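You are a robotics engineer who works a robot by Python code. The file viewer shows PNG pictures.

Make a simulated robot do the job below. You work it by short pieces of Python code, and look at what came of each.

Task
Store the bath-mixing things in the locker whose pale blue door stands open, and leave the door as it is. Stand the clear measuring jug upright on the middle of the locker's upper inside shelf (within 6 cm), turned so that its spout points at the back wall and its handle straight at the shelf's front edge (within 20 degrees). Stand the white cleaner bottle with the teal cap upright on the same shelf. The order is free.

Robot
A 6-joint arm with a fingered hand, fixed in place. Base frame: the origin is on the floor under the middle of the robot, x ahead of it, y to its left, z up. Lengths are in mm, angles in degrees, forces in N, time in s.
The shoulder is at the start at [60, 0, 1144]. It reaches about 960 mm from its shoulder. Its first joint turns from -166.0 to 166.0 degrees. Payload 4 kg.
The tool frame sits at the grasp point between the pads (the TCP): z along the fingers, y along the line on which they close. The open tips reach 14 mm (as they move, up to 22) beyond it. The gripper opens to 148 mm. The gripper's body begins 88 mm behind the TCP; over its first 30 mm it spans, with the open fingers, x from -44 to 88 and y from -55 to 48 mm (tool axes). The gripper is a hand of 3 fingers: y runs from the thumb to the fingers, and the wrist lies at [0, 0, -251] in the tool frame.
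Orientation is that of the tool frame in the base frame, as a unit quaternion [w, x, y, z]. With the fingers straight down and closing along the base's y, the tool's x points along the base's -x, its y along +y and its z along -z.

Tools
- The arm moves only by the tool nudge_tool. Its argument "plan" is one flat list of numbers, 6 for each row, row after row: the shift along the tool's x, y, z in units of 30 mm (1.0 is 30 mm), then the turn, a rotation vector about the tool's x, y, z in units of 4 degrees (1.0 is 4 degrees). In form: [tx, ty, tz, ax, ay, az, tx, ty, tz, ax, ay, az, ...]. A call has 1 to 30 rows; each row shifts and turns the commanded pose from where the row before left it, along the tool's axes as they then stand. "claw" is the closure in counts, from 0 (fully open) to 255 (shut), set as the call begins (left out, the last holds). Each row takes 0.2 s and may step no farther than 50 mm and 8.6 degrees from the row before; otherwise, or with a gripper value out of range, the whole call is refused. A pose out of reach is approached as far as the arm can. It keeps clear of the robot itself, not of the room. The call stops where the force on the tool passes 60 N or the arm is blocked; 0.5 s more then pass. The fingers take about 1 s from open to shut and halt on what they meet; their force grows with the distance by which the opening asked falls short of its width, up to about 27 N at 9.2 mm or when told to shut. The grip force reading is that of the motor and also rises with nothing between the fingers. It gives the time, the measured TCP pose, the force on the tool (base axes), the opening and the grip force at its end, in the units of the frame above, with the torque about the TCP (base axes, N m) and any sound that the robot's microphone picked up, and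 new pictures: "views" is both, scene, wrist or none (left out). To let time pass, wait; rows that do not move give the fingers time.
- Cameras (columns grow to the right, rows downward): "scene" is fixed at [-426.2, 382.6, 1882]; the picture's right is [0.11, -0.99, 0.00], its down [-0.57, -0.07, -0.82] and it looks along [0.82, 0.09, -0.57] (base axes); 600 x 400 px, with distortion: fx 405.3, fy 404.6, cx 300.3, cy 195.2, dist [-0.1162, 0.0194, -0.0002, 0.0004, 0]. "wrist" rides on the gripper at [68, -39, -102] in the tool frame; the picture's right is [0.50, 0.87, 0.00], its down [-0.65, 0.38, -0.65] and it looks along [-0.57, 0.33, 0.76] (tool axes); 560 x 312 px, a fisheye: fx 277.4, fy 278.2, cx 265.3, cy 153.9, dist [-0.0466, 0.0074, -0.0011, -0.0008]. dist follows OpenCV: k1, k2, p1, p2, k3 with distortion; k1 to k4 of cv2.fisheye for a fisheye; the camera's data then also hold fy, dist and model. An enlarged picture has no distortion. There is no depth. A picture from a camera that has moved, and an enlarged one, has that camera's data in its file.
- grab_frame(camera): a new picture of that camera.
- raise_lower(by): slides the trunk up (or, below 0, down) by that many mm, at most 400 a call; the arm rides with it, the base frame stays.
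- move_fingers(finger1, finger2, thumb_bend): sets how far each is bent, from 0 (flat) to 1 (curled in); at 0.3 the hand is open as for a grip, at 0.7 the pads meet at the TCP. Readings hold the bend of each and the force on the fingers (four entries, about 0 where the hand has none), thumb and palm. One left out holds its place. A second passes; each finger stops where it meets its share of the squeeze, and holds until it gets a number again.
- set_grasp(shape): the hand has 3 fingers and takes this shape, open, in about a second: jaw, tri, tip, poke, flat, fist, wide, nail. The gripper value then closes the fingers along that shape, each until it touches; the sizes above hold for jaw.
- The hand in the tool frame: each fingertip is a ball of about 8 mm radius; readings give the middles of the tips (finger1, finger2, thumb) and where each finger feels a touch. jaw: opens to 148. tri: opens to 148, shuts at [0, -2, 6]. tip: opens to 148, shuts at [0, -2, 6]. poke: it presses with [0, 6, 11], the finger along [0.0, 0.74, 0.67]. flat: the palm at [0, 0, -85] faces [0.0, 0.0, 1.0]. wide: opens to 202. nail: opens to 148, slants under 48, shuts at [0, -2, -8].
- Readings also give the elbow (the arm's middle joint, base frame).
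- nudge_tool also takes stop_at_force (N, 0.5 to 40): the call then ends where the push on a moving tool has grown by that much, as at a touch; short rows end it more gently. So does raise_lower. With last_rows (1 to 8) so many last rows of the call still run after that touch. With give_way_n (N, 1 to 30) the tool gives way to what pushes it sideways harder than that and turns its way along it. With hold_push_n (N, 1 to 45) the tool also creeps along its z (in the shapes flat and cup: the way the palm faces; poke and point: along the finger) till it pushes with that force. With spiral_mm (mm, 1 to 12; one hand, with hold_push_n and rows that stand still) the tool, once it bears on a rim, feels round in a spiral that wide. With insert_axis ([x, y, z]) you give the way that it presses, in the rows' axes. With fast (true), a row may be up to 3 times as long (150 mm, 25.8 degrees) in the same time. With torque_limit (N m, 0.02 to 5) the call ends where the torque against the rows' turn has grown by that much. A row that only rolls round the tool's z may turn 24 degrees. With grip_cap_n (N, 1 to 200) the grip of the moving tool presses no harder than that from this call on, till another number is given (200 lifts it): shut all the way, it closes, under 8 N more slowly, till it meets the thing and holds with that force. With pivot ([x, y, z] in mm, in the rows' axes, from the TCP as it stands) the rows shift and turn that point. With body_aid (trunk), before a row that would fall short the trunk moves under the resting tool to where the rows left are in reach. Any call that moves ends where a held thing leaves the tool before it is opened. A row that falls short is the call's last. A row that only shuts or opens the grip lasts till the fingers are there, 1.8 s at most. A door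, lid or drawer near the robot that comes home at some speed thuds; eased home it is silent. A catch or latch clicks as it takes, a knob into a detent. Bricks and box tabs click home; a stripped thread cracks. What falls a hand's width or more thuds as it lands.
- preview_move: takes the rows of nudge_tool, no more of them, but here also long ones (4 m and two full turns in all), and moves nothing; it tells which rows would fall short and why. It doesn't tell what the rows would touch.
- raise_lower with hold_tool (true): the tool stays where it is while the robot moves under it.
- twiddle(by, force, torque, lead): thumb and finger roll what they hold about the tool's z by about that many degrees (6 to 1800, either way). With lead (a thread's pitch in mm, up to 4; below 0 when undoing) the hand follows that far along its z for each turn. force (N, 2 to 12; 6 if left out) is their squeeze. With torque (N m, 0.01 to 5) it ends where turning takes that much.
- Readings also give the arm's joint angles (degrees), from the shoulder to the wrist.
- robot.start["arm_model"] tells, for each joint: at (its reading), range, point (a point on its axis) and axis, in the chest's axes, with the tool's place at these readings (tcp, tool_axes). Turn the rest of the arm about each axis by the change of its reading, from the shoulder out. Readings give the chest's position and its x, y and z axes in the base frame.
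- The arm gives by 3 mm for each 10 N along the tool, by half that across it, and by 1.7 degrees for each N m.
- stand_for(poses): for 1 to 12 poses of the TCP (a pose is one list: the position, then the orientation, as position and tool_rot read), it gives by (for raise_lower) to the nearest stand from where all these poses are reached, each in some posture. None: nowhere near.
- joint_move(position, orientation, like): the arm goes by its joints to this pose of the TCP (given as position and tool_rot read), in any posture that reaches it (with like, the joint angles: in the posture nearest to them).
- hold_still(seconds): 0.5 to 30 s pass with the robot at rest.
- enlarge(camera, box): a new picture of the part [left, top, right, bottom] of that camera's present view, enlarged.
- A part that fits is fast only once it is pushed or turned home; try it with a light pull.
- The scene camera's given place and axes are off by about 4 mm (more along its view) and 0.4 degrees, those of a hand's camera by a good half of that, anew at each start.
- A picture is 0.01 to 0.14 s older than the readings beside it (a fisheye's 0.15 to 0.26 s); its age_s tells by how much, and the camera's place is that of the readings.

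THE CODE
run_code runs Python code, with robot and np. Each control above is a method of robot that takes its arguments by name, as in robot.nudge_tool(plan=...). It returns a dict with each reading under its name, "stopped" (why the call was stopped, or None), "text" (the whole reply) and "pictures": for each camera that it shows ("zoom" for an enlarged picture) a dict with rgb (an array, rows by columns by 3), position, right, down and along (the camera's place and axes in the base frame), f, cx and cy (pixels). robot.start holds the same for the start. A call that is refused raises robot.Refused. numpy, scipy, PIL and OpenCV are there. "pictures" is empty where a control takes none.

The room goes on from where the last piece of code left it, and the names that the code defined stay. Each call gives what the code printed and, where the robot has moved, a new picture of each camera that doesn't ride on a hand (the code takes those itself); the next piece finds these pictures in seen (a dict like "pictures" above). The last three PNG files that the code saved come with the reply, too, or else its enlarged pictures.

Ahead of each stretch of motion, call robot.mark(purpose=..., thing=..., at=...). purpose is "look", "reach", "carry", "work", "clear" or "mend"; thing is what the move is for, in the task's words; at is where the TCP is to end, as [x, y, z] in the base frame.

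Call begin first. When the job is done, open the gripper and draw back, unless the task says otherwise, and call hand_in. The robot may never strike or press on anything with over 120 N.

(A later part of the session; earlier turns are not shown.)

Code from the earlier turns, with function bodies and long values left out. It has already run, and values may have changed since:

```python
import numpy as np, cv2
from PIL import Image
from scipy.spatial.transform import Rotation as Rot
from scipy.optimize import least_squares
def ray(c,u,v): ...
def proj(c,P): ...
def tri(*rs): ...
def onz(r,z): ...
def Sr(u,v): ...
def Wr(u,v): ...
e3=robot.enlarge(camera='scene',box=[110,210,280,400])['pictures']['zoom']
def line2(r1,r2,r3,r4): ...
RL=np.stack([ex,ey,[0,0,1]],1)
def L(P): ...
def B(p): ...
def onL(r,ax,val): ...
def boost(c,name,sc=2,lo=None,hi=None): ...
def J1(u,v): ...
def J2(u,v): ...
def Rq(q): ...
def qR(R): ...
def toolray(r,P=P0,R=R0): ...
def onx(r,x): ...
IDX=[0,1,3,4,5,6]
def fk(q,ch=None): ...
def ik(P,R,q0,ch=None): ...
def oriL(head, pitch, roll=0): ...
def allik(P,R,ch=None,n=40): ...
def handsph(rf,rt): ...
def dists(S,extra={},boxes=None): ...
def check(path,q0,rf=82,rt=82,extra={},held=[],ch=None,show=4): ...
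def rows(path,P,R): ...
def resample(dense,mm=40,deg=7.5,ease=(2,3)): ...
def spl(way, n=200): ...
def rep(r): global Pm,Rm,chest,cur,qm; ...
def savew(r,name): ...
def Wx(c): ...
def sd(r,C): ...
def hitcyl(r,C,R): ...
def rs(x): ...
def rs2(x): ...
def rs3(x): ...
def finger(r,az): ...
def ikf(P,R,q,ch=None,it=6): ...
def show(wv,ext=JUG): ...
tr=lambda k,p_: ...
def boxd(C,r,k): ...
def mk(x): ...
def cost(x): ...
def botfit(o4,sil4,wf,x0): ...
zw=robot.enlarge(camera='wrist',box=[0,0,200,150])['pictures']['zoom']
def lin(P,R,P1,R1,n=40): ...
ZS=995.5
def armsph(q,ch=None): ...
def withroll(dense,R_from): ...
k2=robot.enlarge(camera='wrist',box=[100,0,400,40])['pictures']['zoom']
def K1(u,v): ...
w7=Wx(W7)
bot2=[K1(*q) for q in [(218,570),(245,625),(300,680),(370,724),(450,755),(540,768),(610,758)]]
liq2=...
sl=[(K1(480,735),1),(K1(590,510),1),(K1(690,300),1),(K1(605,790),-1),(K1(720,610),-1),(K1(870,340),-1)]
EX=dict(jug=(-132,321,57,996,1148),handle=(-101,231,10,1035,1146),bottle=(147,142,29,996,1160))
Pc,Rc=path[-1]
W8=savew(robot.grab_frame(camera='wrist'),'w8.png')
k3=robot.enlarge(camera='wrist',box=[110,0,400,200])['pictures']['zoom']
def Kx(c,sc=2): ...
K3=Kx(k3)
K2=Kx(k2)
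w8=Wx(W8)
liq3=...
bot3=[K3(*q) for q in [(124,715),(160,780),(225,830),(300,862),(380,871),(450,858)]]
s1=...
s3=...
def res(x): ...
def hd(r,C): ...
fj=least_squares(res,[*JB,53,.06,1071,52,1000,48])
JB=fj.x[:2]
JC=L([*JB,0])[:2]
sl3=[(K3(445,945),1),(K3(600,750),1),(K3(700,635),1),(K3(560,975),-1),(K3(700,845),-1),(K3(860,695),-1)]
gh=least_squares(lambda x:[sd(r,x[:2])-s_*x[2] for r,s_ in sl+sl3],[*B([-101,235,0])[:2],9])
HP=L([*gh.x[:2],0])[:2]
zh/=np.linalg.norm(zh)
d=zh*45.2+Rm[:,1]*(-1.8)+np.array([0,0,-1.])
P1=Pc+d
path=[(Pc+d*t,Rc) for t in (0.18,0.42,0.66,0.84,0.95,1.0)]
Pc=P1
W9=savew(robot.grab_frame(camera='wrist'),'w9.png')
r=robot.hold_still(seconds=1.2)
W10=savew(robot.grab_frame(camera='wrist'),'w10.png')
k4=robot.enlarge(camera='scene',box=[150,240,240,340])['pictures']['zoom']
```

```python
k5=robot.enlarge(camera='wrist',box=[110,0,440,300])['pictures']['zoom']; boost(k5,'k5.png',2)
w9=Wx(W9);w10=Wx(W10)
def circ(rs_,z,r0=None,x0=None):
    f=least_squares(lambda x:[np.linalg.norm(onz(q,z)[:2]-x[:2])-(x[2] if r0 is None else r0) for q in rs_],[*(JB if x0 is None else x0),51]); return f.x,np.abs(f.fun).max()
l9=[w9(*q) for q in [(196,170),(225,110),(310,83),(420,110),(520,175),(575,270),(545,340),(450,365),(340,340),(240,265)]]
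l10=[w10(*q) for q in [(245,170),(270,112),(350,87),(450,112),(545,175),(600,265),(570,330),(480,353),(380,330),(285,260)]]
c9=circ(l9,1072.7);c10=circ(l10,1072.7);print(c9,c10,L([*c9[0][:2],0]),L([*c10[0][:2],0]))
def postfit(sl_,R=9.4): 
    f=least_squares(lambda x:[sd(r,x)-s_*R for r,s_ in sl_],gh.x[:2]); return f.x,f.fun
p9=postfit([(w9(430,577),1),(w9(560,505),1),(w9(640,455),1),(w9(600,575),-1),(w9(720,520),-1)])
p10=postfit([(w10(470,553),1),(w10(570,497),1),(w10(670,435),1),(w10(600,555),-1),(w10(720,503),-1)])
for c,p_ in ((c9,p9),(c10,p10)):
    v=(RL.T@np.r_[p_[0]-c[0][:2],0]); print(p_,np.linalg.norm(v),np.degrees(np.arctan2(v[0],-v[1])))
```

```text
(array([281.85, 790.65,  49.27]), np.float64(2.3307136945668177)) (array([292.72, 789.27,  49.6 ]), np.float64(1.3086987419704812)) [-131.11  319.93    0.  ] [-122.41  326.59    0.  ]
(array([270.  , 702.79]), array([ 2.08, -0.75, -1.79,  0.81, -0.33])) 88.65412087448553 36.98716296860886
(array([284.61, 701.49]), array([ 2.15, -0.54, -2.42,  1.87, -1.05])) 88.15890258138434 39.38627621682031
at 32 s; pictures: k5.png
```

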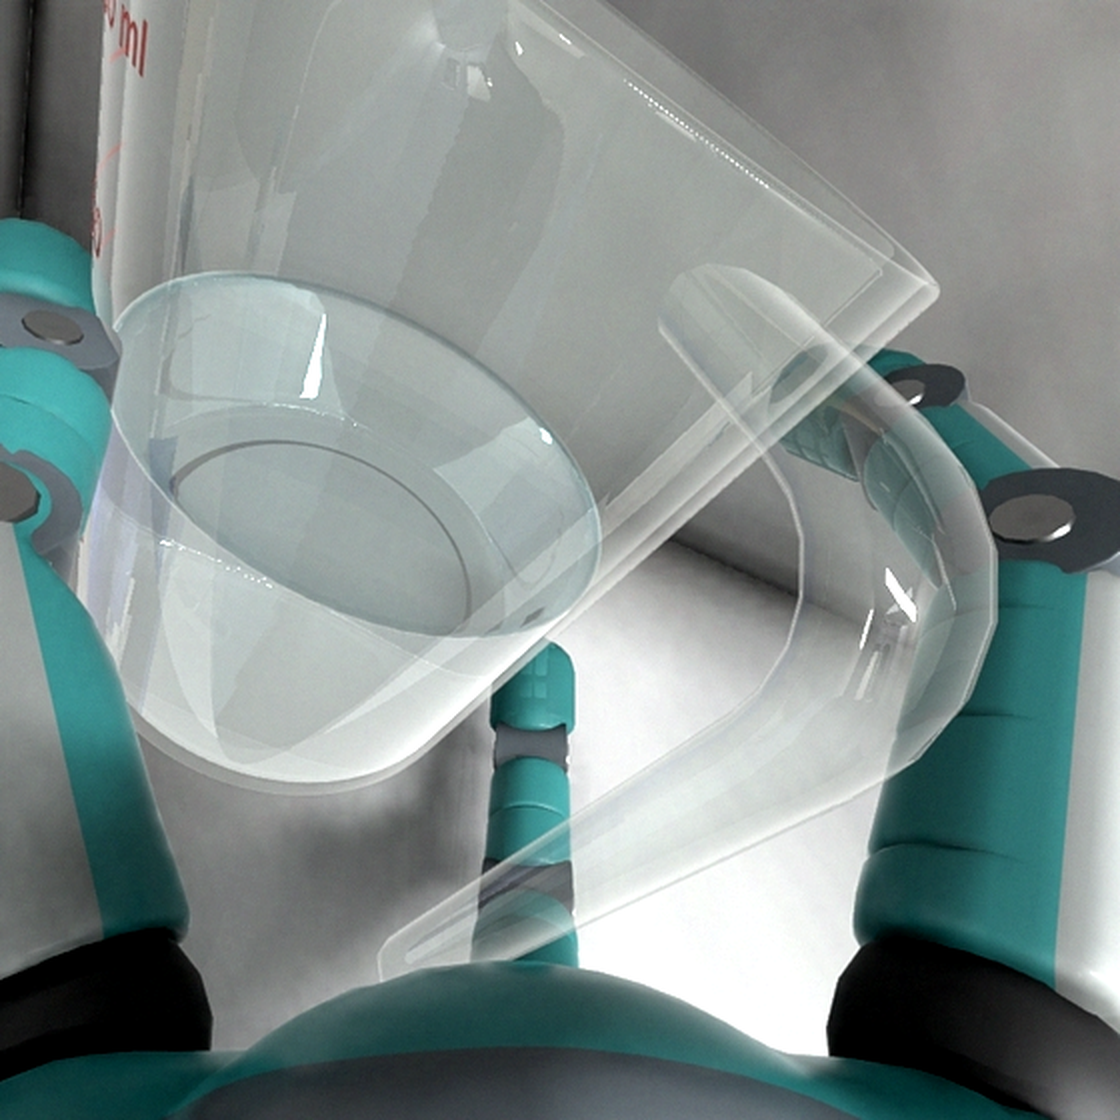

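```python
def hang(sl_,C):
    def pos(a): a=np.radians(a); return C+(RL@np.array([np.sin(a),-np.cos(a),0]))[:2]*89.6
    f=least_squares(lambda x:[sd(r,pos(x[0]))-s_*x[1] for r,s_ in sl_],[20,8]); return f.x
a9=hang([(w9(430,577),1),(w9(560,505),1),(w9(640,455),1),(w9(600,575),-1),(w9(720,520),-1)],c9[0][:2])
a10=hang([(w10(470,553),1),(w10(570,497),1),(w10(670,435),1),(w10(600,555),-1),(w10(720,503),-1)],c10[0][:2]);print(a9,a10)
HA=19.8+(a10[0]-a9[0]); print('handle angle',HA)
J0=np.r_[c10[0][:2],Pm[2]]; jt=Rm.T@(J0-Pm); print('jug in tool',jt)
Pj,Rj,Zj=Pm.copy(),Rm.copy(),Pc[2]
offc=Pc-Pm
JT=B([-3,238,J0[2]]); LIFT=13
dense=[]
for t in np.linspace(0,1,100):
    Rz=Rot.from_rotvec([0,0,-np.radians(HA*t)]).as_matrix()
    C=J0+(JT-J0)*t; dense.append((C+Rz@(Pc-J0)+np.array([0,0,LIFT]),Rz@Rc))
lift=[(Pc+np.array([0,0,LIFT*t]),Rc) for t in (0.15,0.45,0.8,1.0)]
carry=resample(dense,13,2,(4,4));print(len(carry),L(carry[-1][0]))
heldj=[(Rm.T@(np.r_[J0[:2],z]-Pm),55,'jug') for z in (1055,1095)]
qs=check(lift+carry,qm,rf=56,rt=84,extra=dict(bottle=EX['bottle']),held=heldj);print(qs[-1])
pv=robot.preview_move(plan=rows(lift+carry,Pc,Rc))['text'];print(pv)
```

```text
[21.9   6.35] [20.79  6.18]
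handle angle 18.688969278681913
jug in tool [  1.01 -25.69  20.08]
16 [  14.13  209.65 1088.  ]
{'lw': (39, 'th', 3), 'top': (133, 'elbow', 19), 'back': (58, 'jug', 3), 'shelf': (6, 'jug', 0), 'door': (59, 'fore', 6), 'mast': (29, 'upper', 18), 'bottle': (80, 'f1', 19)}
q min [ -88.   52.    0.   79. -146.   69. -143.] max [ -85.   61.    0.  100. -137.   90. -141.] maxstep [0. 1. 0. 2. 1. 2. 0.]
[ -88.02   51.74    0.     99.82 -137.33   90.48 -143.28]
every row is in reach
fingertips at the last pose, as now bent (base frame): [[330.0, 583.0, 1133.0], [327.0, 587.0, 1047.0], [281.0, 690.0, 1088.0]]
at 32 s; pictures: scene
```

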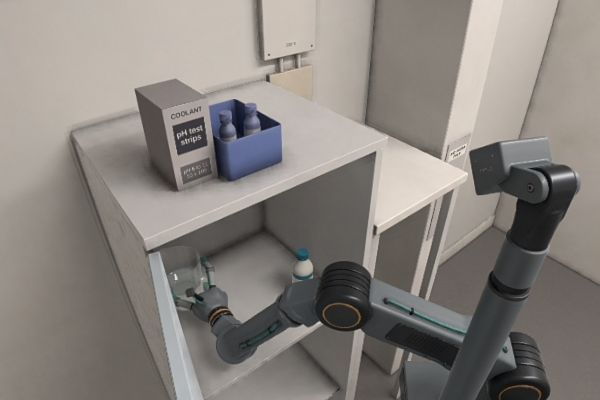

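```python
robot.mark(purpose='carry',thing='clear measuring jug',at=(carry[-1][0]-[0,0,LIFT]).round(0).tolist())
r=robot.nudge_tool(plan=rows(lift,Pc,Rc)); rep(r); Pc,Rc=lift[-1]
W11=savew(robot.grab_frame(camera='wrist'),'w11.png')
k4=robot.enlarge(camera='scene',box=[150,240,240,340])['pictures']['zoom']; boost(k4,'k4.png',2.5,30,170)
```

```text
t: 33.0
position: [296.2, 757.0, 1088.7]
tool_rot: [-0.241, 0.681, 0.258, 0.642]
force: [-0.2, 0.9, -5.9]
wrist_torque: [-0.23, 0.0, 0.03]
finger_gap: 110.4
grasp_force: 19.6
shape: fingers
bend: [0.44, 0.46, 0.31]
finger forces: [9.5, 11.0, 0.1, 0.0, 18.6, 0.0]
fingertips: [[43.0, 35.1, 7.7], [-42.2, 28.8, 11.7], [-0.2, -81.8, 5.5]]
touch: [[44.4, 30.3, 8.8], [-41.7, 24.4, 11.8], [0.4, -77.1, 6.9]]
joint angles: [-85.2, 59.1, 0.0, 79.3, -144.8, 68.9, -141.6]
elbow: [89.5, 355.0, 1313.8]
joints allow a turn about the tool's z of: [310.0, -30.0]
trunk travel left (down, up): [-575.0, 15.0]
chest position: [-0.3, 2.8, 1143.9]
chest axes: [[1.0, 0.0, 0.0002], [0.0, 1.0, -0.0023], [-0.0002, 0.0023, 1.0]]
L [ -97.25  306.08 1088.7 ] head 4.0 pitch 3.4 roll 0.2
at 33 s; pictures: scene, w11.png, k4.png
```

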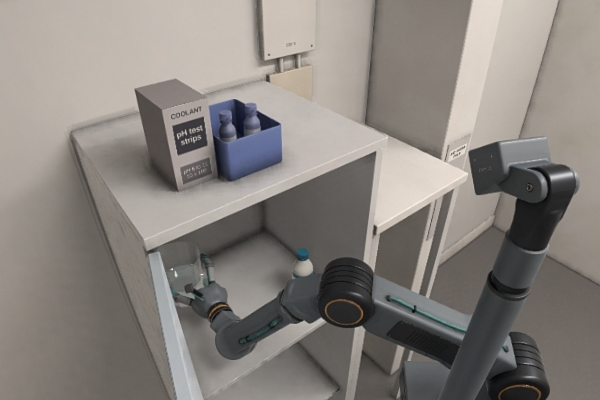

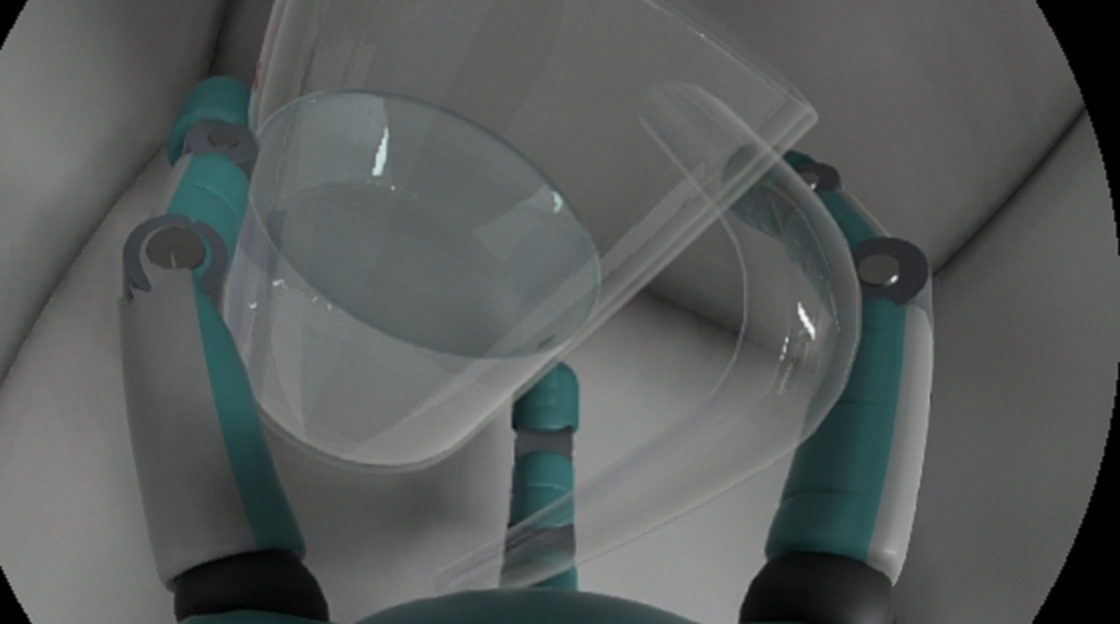

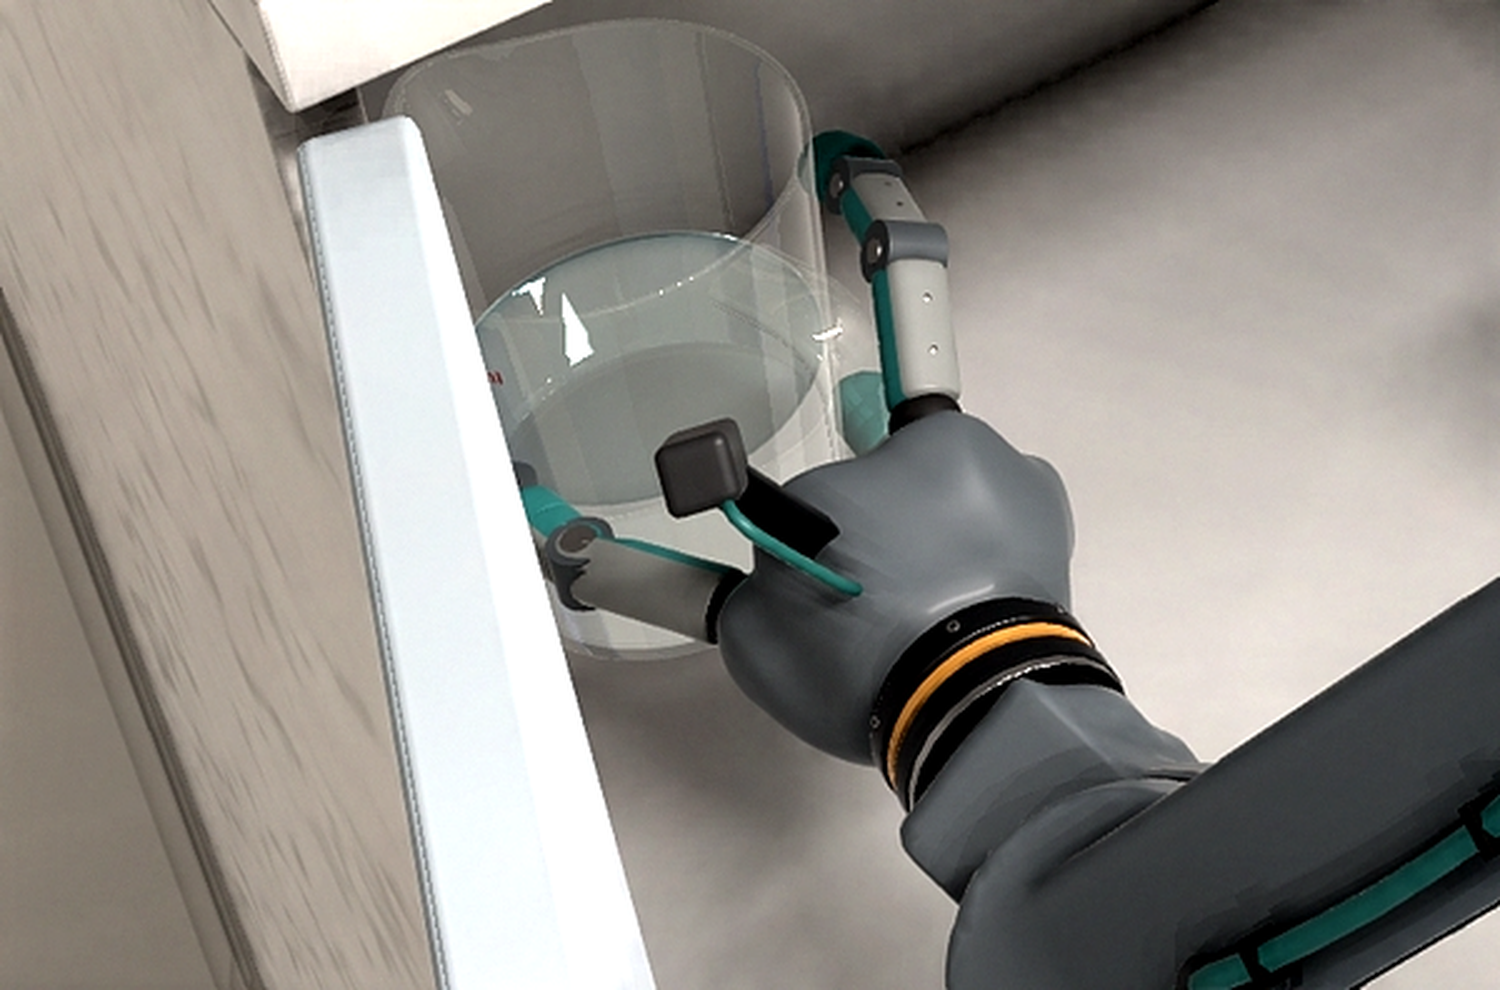

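```python
path=[(P-np.array([0,0,dz]),R) for (P,R),dz in zip(carry,[0]*(len(carry)-4)+[0.5,2,4,6])]
r=robot.nudge_tool(plan=rows(path,Pc,Rc)); Pc,Rc=path[-1]; print(r['force'],r['stopped'],r['finger forces'],r['fingertips'])
if r['stopped'] is None:
    path=[(Pc-np.array([0,0,dz]),Rc) for dz in (2,4,5.5,6.5,7.2)]
    r=robot.nudge_tool(plan=rows(path,Pc,Rc),stop_at_force=7); Pc,Rc=path[-1]
rep(r)
W12=savew(robot.grab_frame(camera='wrist'),'w12.png')
k6=robot.enlarge(camera='scene',box=[170,220,330,380])['pictures']['zoom']; boost(k6,'k6.png',2.5,30,190)
```

```text
[0.9, 1.0, -5.6] None [9.4, 9.8, 0.0, 0.1, 17.8, 0.0] [[42.6, 34.5, 8.1], [-42.2, 28.8, 11.7], [-0.4, -81.6, 6.5]]
t: 38.1
position: [306.7, 610.5, 1076.1]
tool_rot: [-0.135, 0.711, 0.14, 0.676]
force: [-1.3, 1.0, -1.3]
wrist_torque: [-0.07, -0.12, 0.06]
finger_gap: 109.7
grasp_force: 19.0
shape: fingers
bend: [0.44, 0.46, 0.31]
finger forces: [8.8, 9.3, 0.0, 0.0, 18.4, 0.0]
fingertips: [[43.0, 35.4, 8.3], [-42.2, 28.8, 11.7], [-0.4, -81.6, 6.5]]
touch: [[43.0, 29.9, 8.9], [-41.2, 23.2, 12.1], [0.7, -75.9, 6.1]]
joint angles: [-88.2, 53.1, 0.0, 99.5, -137.8, 91.3, -142.5]
elbow: [73.2, 335.3, 1351.8]
joints allow a turn about the tool's z of: [310.0, -30.0]
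trunk travel left (down, up): [-575.0, 15.0]
chest position: [-0.8, 2.3, 1144.0]
chest axes: [[1.0, 0.0001, 0.0006], [-0.0001, 1.0, -0.0018], [-0.0006, 0.0018, 1.0]]
L [  13.2   209.27 1076.1 ] head 22.9 pitch 2.9 roll -0.2
at 38 s; pictures: scene, w12.png, k6.png
```

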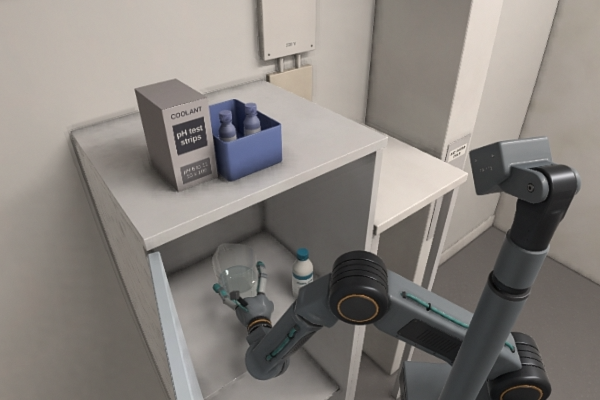

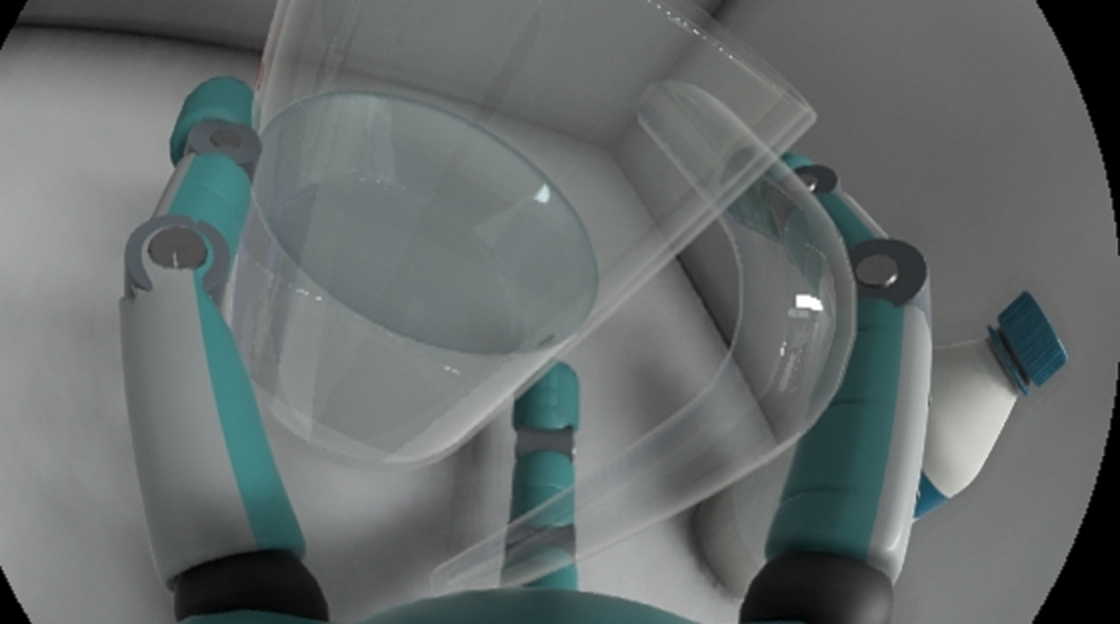

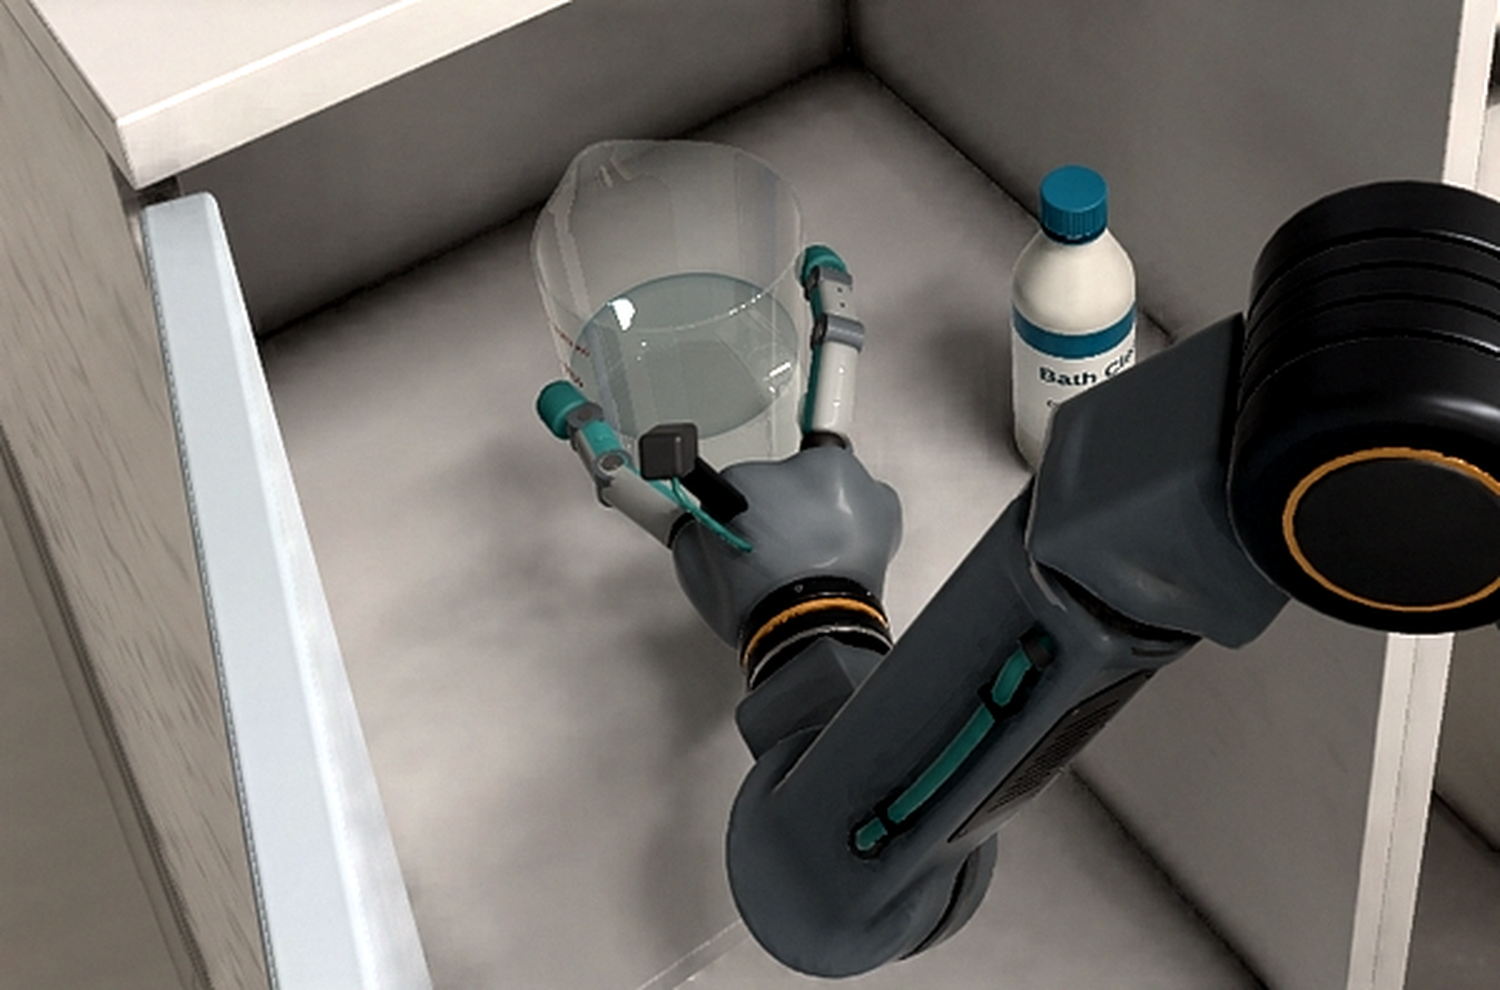

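```python
K6=Kx(k6,2.5)
rp=[K6(*q) for q in [(532,240),(545,290),(590,320),(650,330),(720,315),(775,283),(802,225),(785,180),(740,150)]]
c=circ(rp,1147.5,x0=JT[:2]);CJ=L([*c[0][:2],0]);sp=L(onz(K6(600,143),1147.5));print(c,CJ,'spout',sp,np.degrees(np.arctan2(*(sp-CJ)[:2])))
EX=dict(jug=(-3,238,56,996,1148),handle=(-3,149,10,1035,1146),bottle=(147,142,29,996,1160))
a=L(Pc)
wv=[[*a,22.7,3],[0,172,1082,20,4],[-8,120,1105,13,7],[8,62,1150,4,12],[45,5,1205,-4,18]]
out=resample(spl(wv),26,5,(3,3));print(len(out))
qs=check(out,qm,rf=76,rt=96,extra=EX);print(qs[:,IDX].round(0)[::2])
print([[round(v[0]) for k,v in dists([(P+R@p_,r_,nm) for p_,r_,nm in handsph(76,96)],EX).items() if k in('jug','handle')] for P,R in out])
print(robot.preview_move(plan=rows(out,Pc,Rc))['text'])
```

```text
(array([316.01, 642.05,  58.84]), np.float64(0.7357591336768294)) [ -2.36 238.25   0.  ] spout [   3.67  307.41 1147.5 ] 4.983292278683466
14
{'lw': (81, 'fore', 0), 'rw': (135, 'f2', 13), 'top': (136, 'elbow', 0), 'shelf': (5, 'f2', 0), 'door': (80, 'fore', 0), 'mast': (-1, 'elbow', 9), 'jug': (2, 'f1', 0), 'handle': (1, 'f1', 0), 'bottle': (72, 'f2', 0)}
q min [ -97.    5.    0.  100. -141.   63. -142.] max [ -89.   53.    0.  145. -137.   92. -131.] maxstep [2. 6. 0. 5. 1. 4. 2.]
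[[ -89.   53.  100. -138.   91. -142.]
 [ -91.   50.  105. -138.   92. -140.]
 [ -95.   44.  115. -139.   90. -136.]
 [ -97.   35.  126. -140.   85. -132.]
 [ -97.   25.  134. -141.   79. -131.]
 [ -97.   14.  141. -140.   70. -132.]
 [ -97.    6.  144. -138.   64. -134.]]
[[2, 1], [6, 5], [14, 9], [29, 16], [46, 23], [65, 38], [84, 57], [104, 75], [124, 94], [144, 113], [165, 130], [179, 142], [188, 150], [192, 155]]
every row is in reach
fingertips at the last pose, as now bent (base frame): [[226.0, 436.0, 1243.0], [206.0, 423.0, 1162.0], [128.0, 502.0, 1203.0]]
at 38 s; pictures: scene
```

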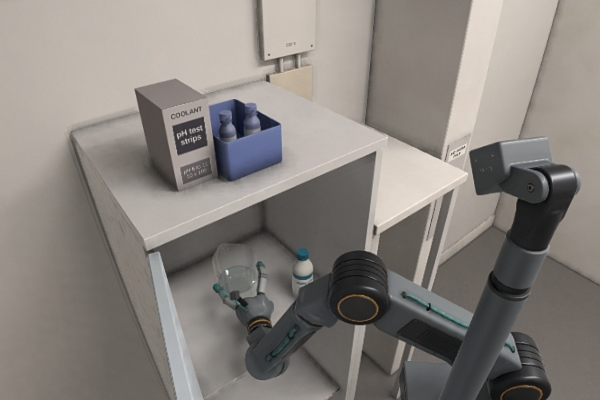

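```python
wv=[[*a,22.7,3],[2,172,1082,16,4],[0,122,1108,5,7],[20,65,1165,-5,13],[62,0,1245,-12,21]]
out=resample(spl(wv),26,5,(3,3));print(len(out))
qs=check(out,qm,rf=76,rt=96,extra=EX);print(qs[:,IDX].round(0)[::2])
cl=[[round(v[0]) for k,v in dists([(P+R@p_,r_,nm) for p_,r_,nm in handsph(76,96)],EX).items() if k in('jug','handle')] for P,R in out];print(cl)
pv=robot.preview_move(plan=rows(out,Pc,Rc))['text'];print(pv)
robot.mark(purpose='clear',thing='clear measuring jug',at=out[-1][0].round(0).tolist())
r=robot.move_fingers(finger1=0.29,finger2=0.37,thumb_bend=0.17); rep(r)
W13=savew(robot.grab_frame(camera='wrist'),'w13.png')
```

```text
15
{'lw': (83, 'fore', 0), 'rw': (116, 'f2', 14), 'top': (135, 'elbow', 0), 'shelf': (5, 'f2', 0), 'table': (143, 'f2', 14), 'door': (83, 'fore', 0), 'mast': (18, 'upper', 6), 'jug': (2, 'f1', 0), 'handle': (2, 'f1', 0), 'bottle': (69, 'f1', 3)}
q min [ -92.   -7.    0.  101. -155.   42. -141.] max [ -88.   53.    0.  145. -137.   91. -125.] maxstep [1. 6. 0. 7. 4. 7. 4.]
[[ -88.   53.  101. -139.   91. -141.]
 [ -90.   49.  109. -142.   91. -137.]
 [ -92.   41.  122. -150.   88. -130.]
 [ -92.   31.  133. -154.   83. -126.]
 [ -91.   20.  140. -154.   73. -125.]
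 [ -90.    8.  144. -150.   60. -127.]
 [ -88.   -3.  145. -143.   47. -132.]
 [ -88.   -7.  144. -137.   42. -137.]]
[[2, 2], [5, 6], [14, 13], [28, 21], [44, 28], [63, 40], [83, 56], [103, 74], [124, 91], [143, 109], [161, 127], [179, 146], [193, 161], [203, 171], [208, 176]]
every row is in reach
fingertips at the last pose, as now bent (base frame): [[236.0, 428.0, 1282.0], [216.0, 408.0, 1202.0], [129.0, 477.0, 1243.0]]
t: 39.4
position: [307.5, 610.5, 1075.4]
tool_rot: [-0.135, 0.711, 0.138, 0.676]
force: [0.0, 0.5, 0.1]
mean force: [-0.24, 0.07, 0.06]
wrist_torque: [0.02, -0.03, -0.02]
finger_gap: 143.7
grasp_force: 0.7
shape: fingers
bend: [0.28, 0.38, 0.19]
finger forces: [0.2, 0.1, 0.0, 0.0, 0.0, 0.0]
fingertips: [[71.0, 43.9, 4.8], [-58.2, 35.5, 7.0], [0.4, -96.9, -1.3]]
joint angles: [-88.2, 53.2, 0.0, 99.5, -137.7, 91.3, -142.2]
elbow: [69.6, 334.8, 1349.7]
trunk travel left (down, up): [-575.0, 15.0]
chest position: [0.2, 1.5, 1142.5]
chest axes: [[1.0, 0.0, 0.0004], [0.0, 1.0, -0.0017], [-0.0004, 0.0017, 1.0]]
L [  13.77  209.83 1075.4 ] head 23.1 pitch 2.8 roll -0.3
at 39 s; pictures: scene, w13.png
```

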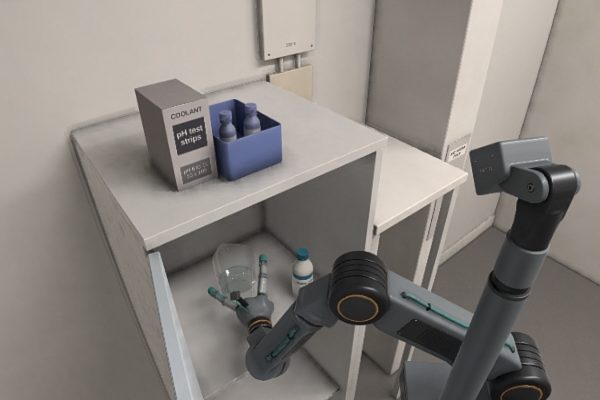

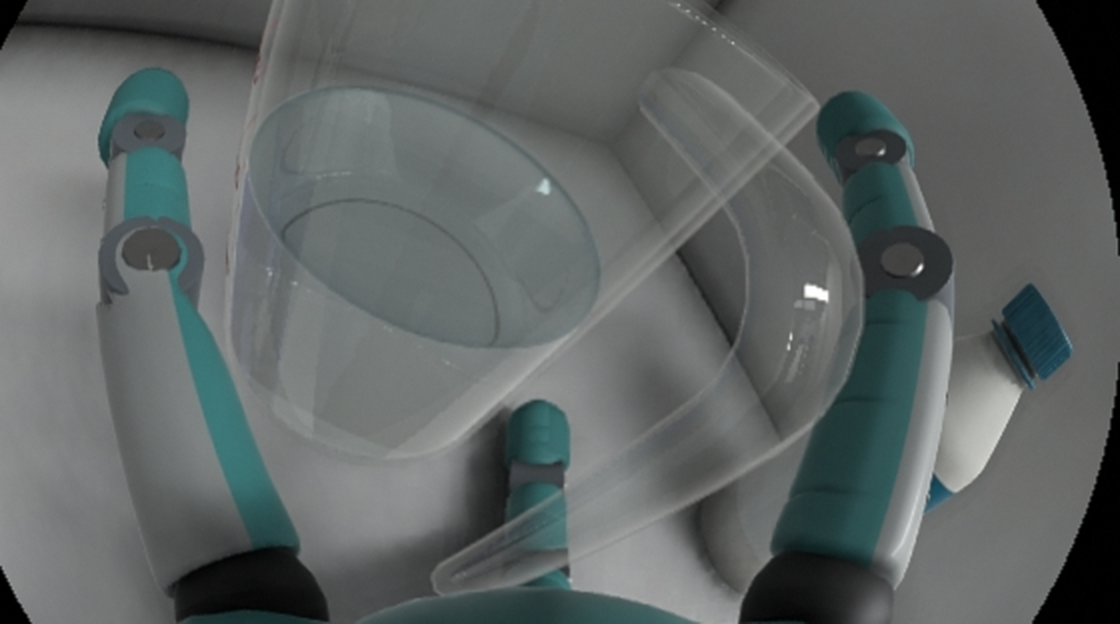

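```python
A_,B_=out[:7],out[7:]
r=robot.nudge_tool(plan=rows(A_,Pc,Rc)); Pc,Rc=A_[-1]; print(r['stopped'],r['force'],r['finger forces'])
assert r['stopped'] is None
r=robot.nudge_tool(plan=rows(B_,Pc,Rc),claw=0); Pc,Rc=B_[-1]; rep(r)
W14=savew(robot.grab_frame(camera='wrist'),'w14.png')
k7=robot.enlarge(camera='scene',box=[190,220,330,320])['pictures']['zoom']; boost(k7,'k7.png',2.5,30,190)
k8=robot.enlarge(camera='wrist',box=[140,0,440,110])['pictures']['zoom']; boost(k8,'k8.png',2)
```

```text
None [-0.8, -0.2, 0.6] [0.0, 0.0, 0.0, 0.0, 0.0, 0.0]
t: 43.6
position: [194.7, 427.1, 1243.8]
tool_rot: [-0.273, 0.722, 0.396, 0.497]
force: [0.4, 0.2, -0.1]
wrist_torque: [0.03, 0.03, -0.03]
finger_gap: 147.8
grasp_force: 0.0
shape: jaw
bend: [0.3, 0.3, 0.3]
finger forces: [0.0, 0.0, 0.1, 0.0, 0.0, 0.0]
fingertips: [[71.0, 40.4, 6.4], [-71.8, 41.9, 6.4], [-0.4, -81.6, 5.4]]
joint angles: [-87.7, -7.0, 0.0, 144.1, -137.5, 41.7, -136.3]
elbow: [59.2, -11.0, 1538.9]
joints allow a turn about the tool's z of: [310.0, -30.0]
trunk travel left (down, up): [-575.0, 15.0]
chest position: [0.1, 1.6, 1143.8]
chest axes: [[1.0, 0.0, 0.0005], [0.0, 1.0, -0.0008], [-0.0005, 0.0008, 1.0]]
L [  62.47    0.1  1243.8 ] head -12.2 pitch 20.9 roll -0.0
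at 44 s; pictures: scene, w14.png, k7.png, k8.png
```

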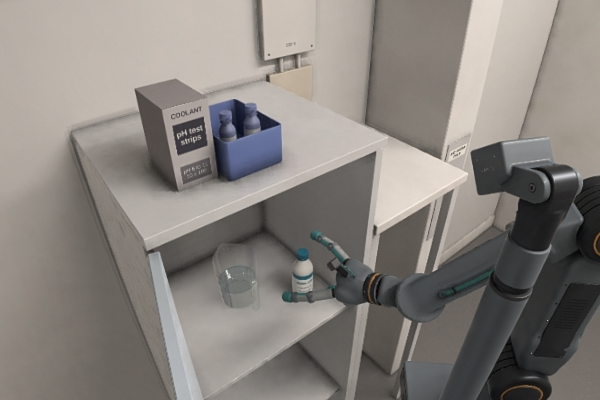

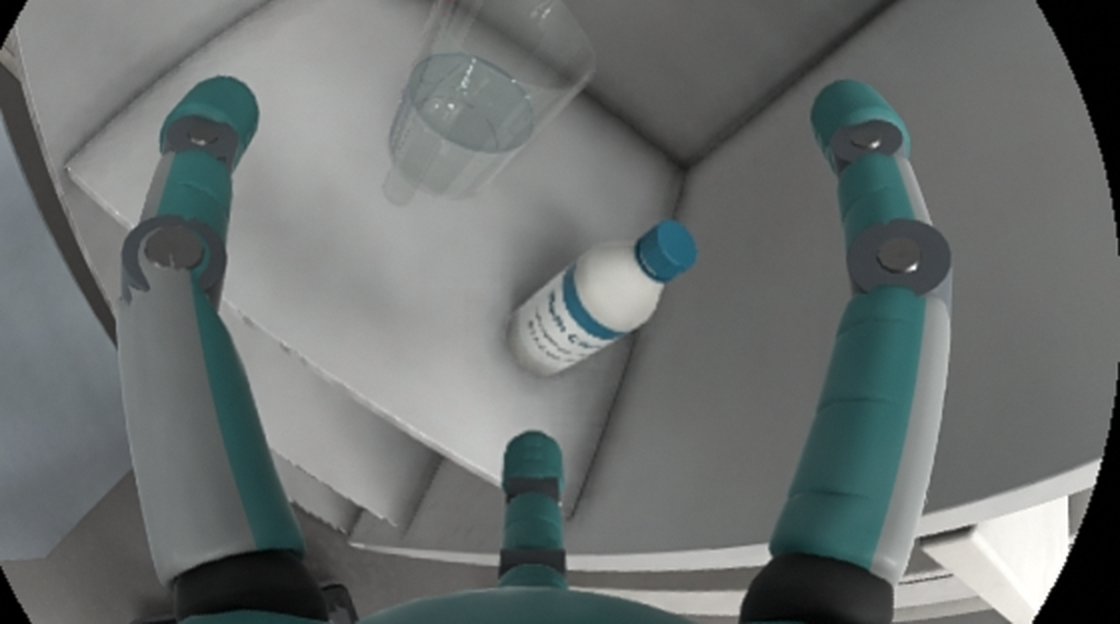

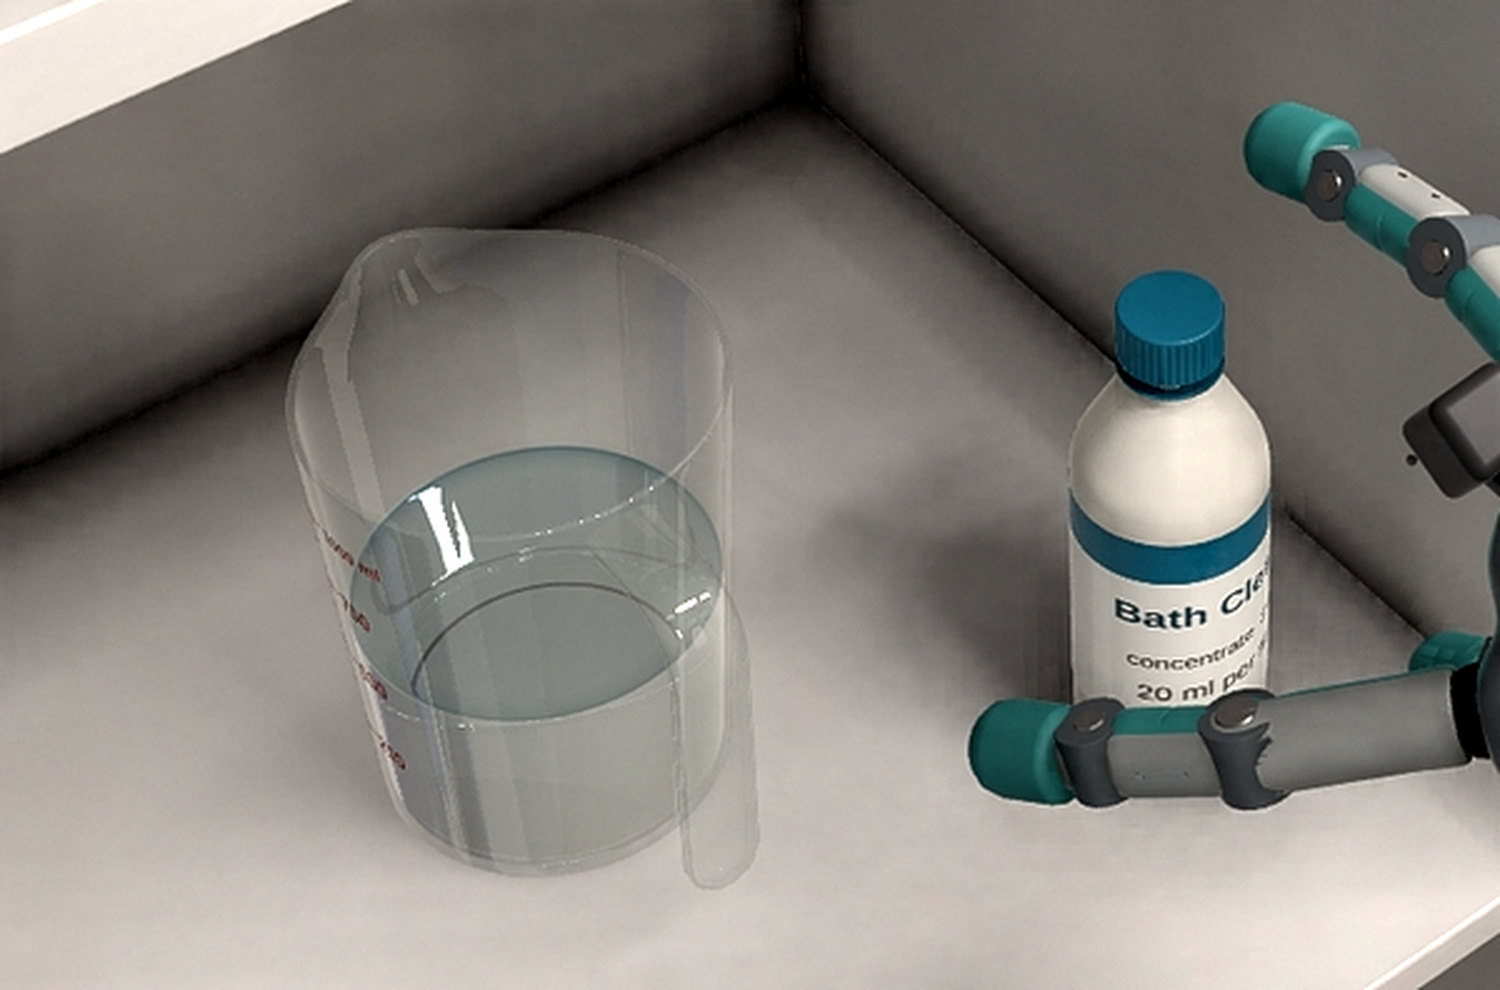

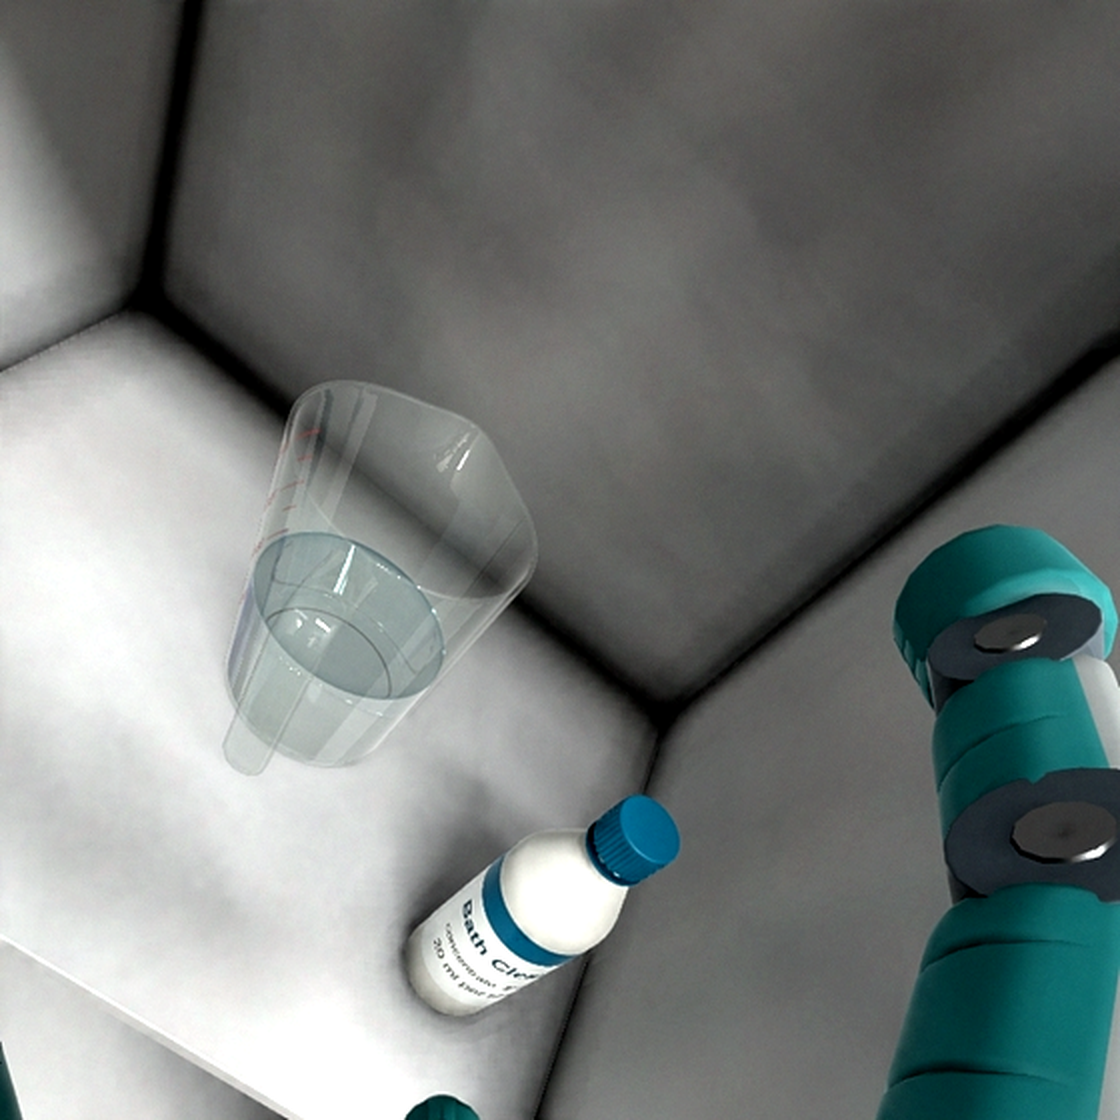

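```python
K7=Kx(k7,2.5);K8=Kx(k8);w14=Wx(W14)
cor=[L(onz(q,1000)) for q in (w14(66,168),w14(570,520),K8(665,715),K8(140,305))];print(np.array(cor));mid=np.mean(cor,0);print('shelf middle',mid)
lq=[K8(*q) for q in [(253,585),(270,545),(315,532),(380,555),(430,605),(442,655),(420,690),(375,699),(310,675),(268,625)]]
c=circ(lq,1072.7,x0=JT[:2]);print('jug (wrist)',L([*c[0][:2],0]),c)
hb=L(onz(K8(246,752),1043));spw=L(onz(K8(476,426),1147.5));v=spw-hb;print('handle',hb,'spout',spw,'heading',np.degrees(np.arctan2(v[0],v[1])))
lq=[K7(*q) for q in [(353,590),(390,510),(470,462),(560,446),(660,475),(720,560),(690,645),(600,705),(500,721),(400,690)]]
c=circ(lq,1072.7,x0=JT[:2]);print('jug (scene)',L([*c[0][:2],0]),c)
hb=L(onz(K7(720,855),1035));spw=L(onz(K7(395,236),1147.5));v=spw-hb;print('handle',hb,'spout',spw,'heading',np.degrees(np.arctan2(v[0],v[1])))
d1=robot.enlarge(camera='scene',box=[110,210,280,400])['pictures']['zoom']
Image.fromarray(np.hstack([e3['rgb'],d1['rgb']])).save('door.png')
```

```text
[[-234.84   34.76 1000.  ]
 [ 225.09   30.54 1000.  ]
 [ 226.44  455.   1000.  ]
 [-233.94  442.19 1000.  ]]
shelf middle [  -4.31  240.62 1000.  ]
jug (wrist) [  2.88 241.69   0.  ] (array([322.15, 640.82,  51.13]), np.float64(1.3186244248494532))
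handle [   0.03  153.52 1043.  ] spout [   2.94  314.04 1147.5 ] heading 1.0369450468434824
jug (scene) [ -2.72 235.54   0.  ] (array([313.84, 640.38,  51.35]), np.float64(0.937269191793888))
handle [  -0.62  150.27 1035.  ] spout [   2.59  306.58 1147.5 ] heading 1.1781064488771154
at 44 s; pictures: door.png
```

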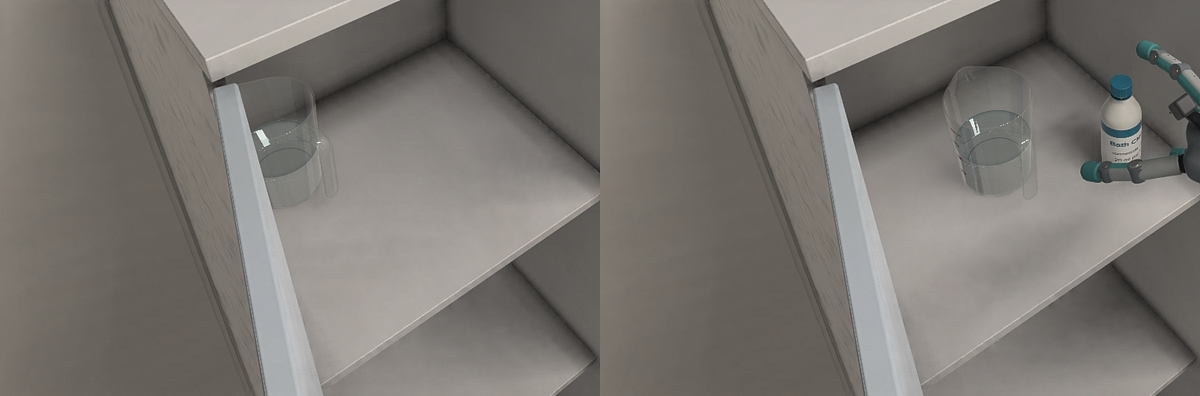

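Request:
hand_in()

```text
Handed in.
```

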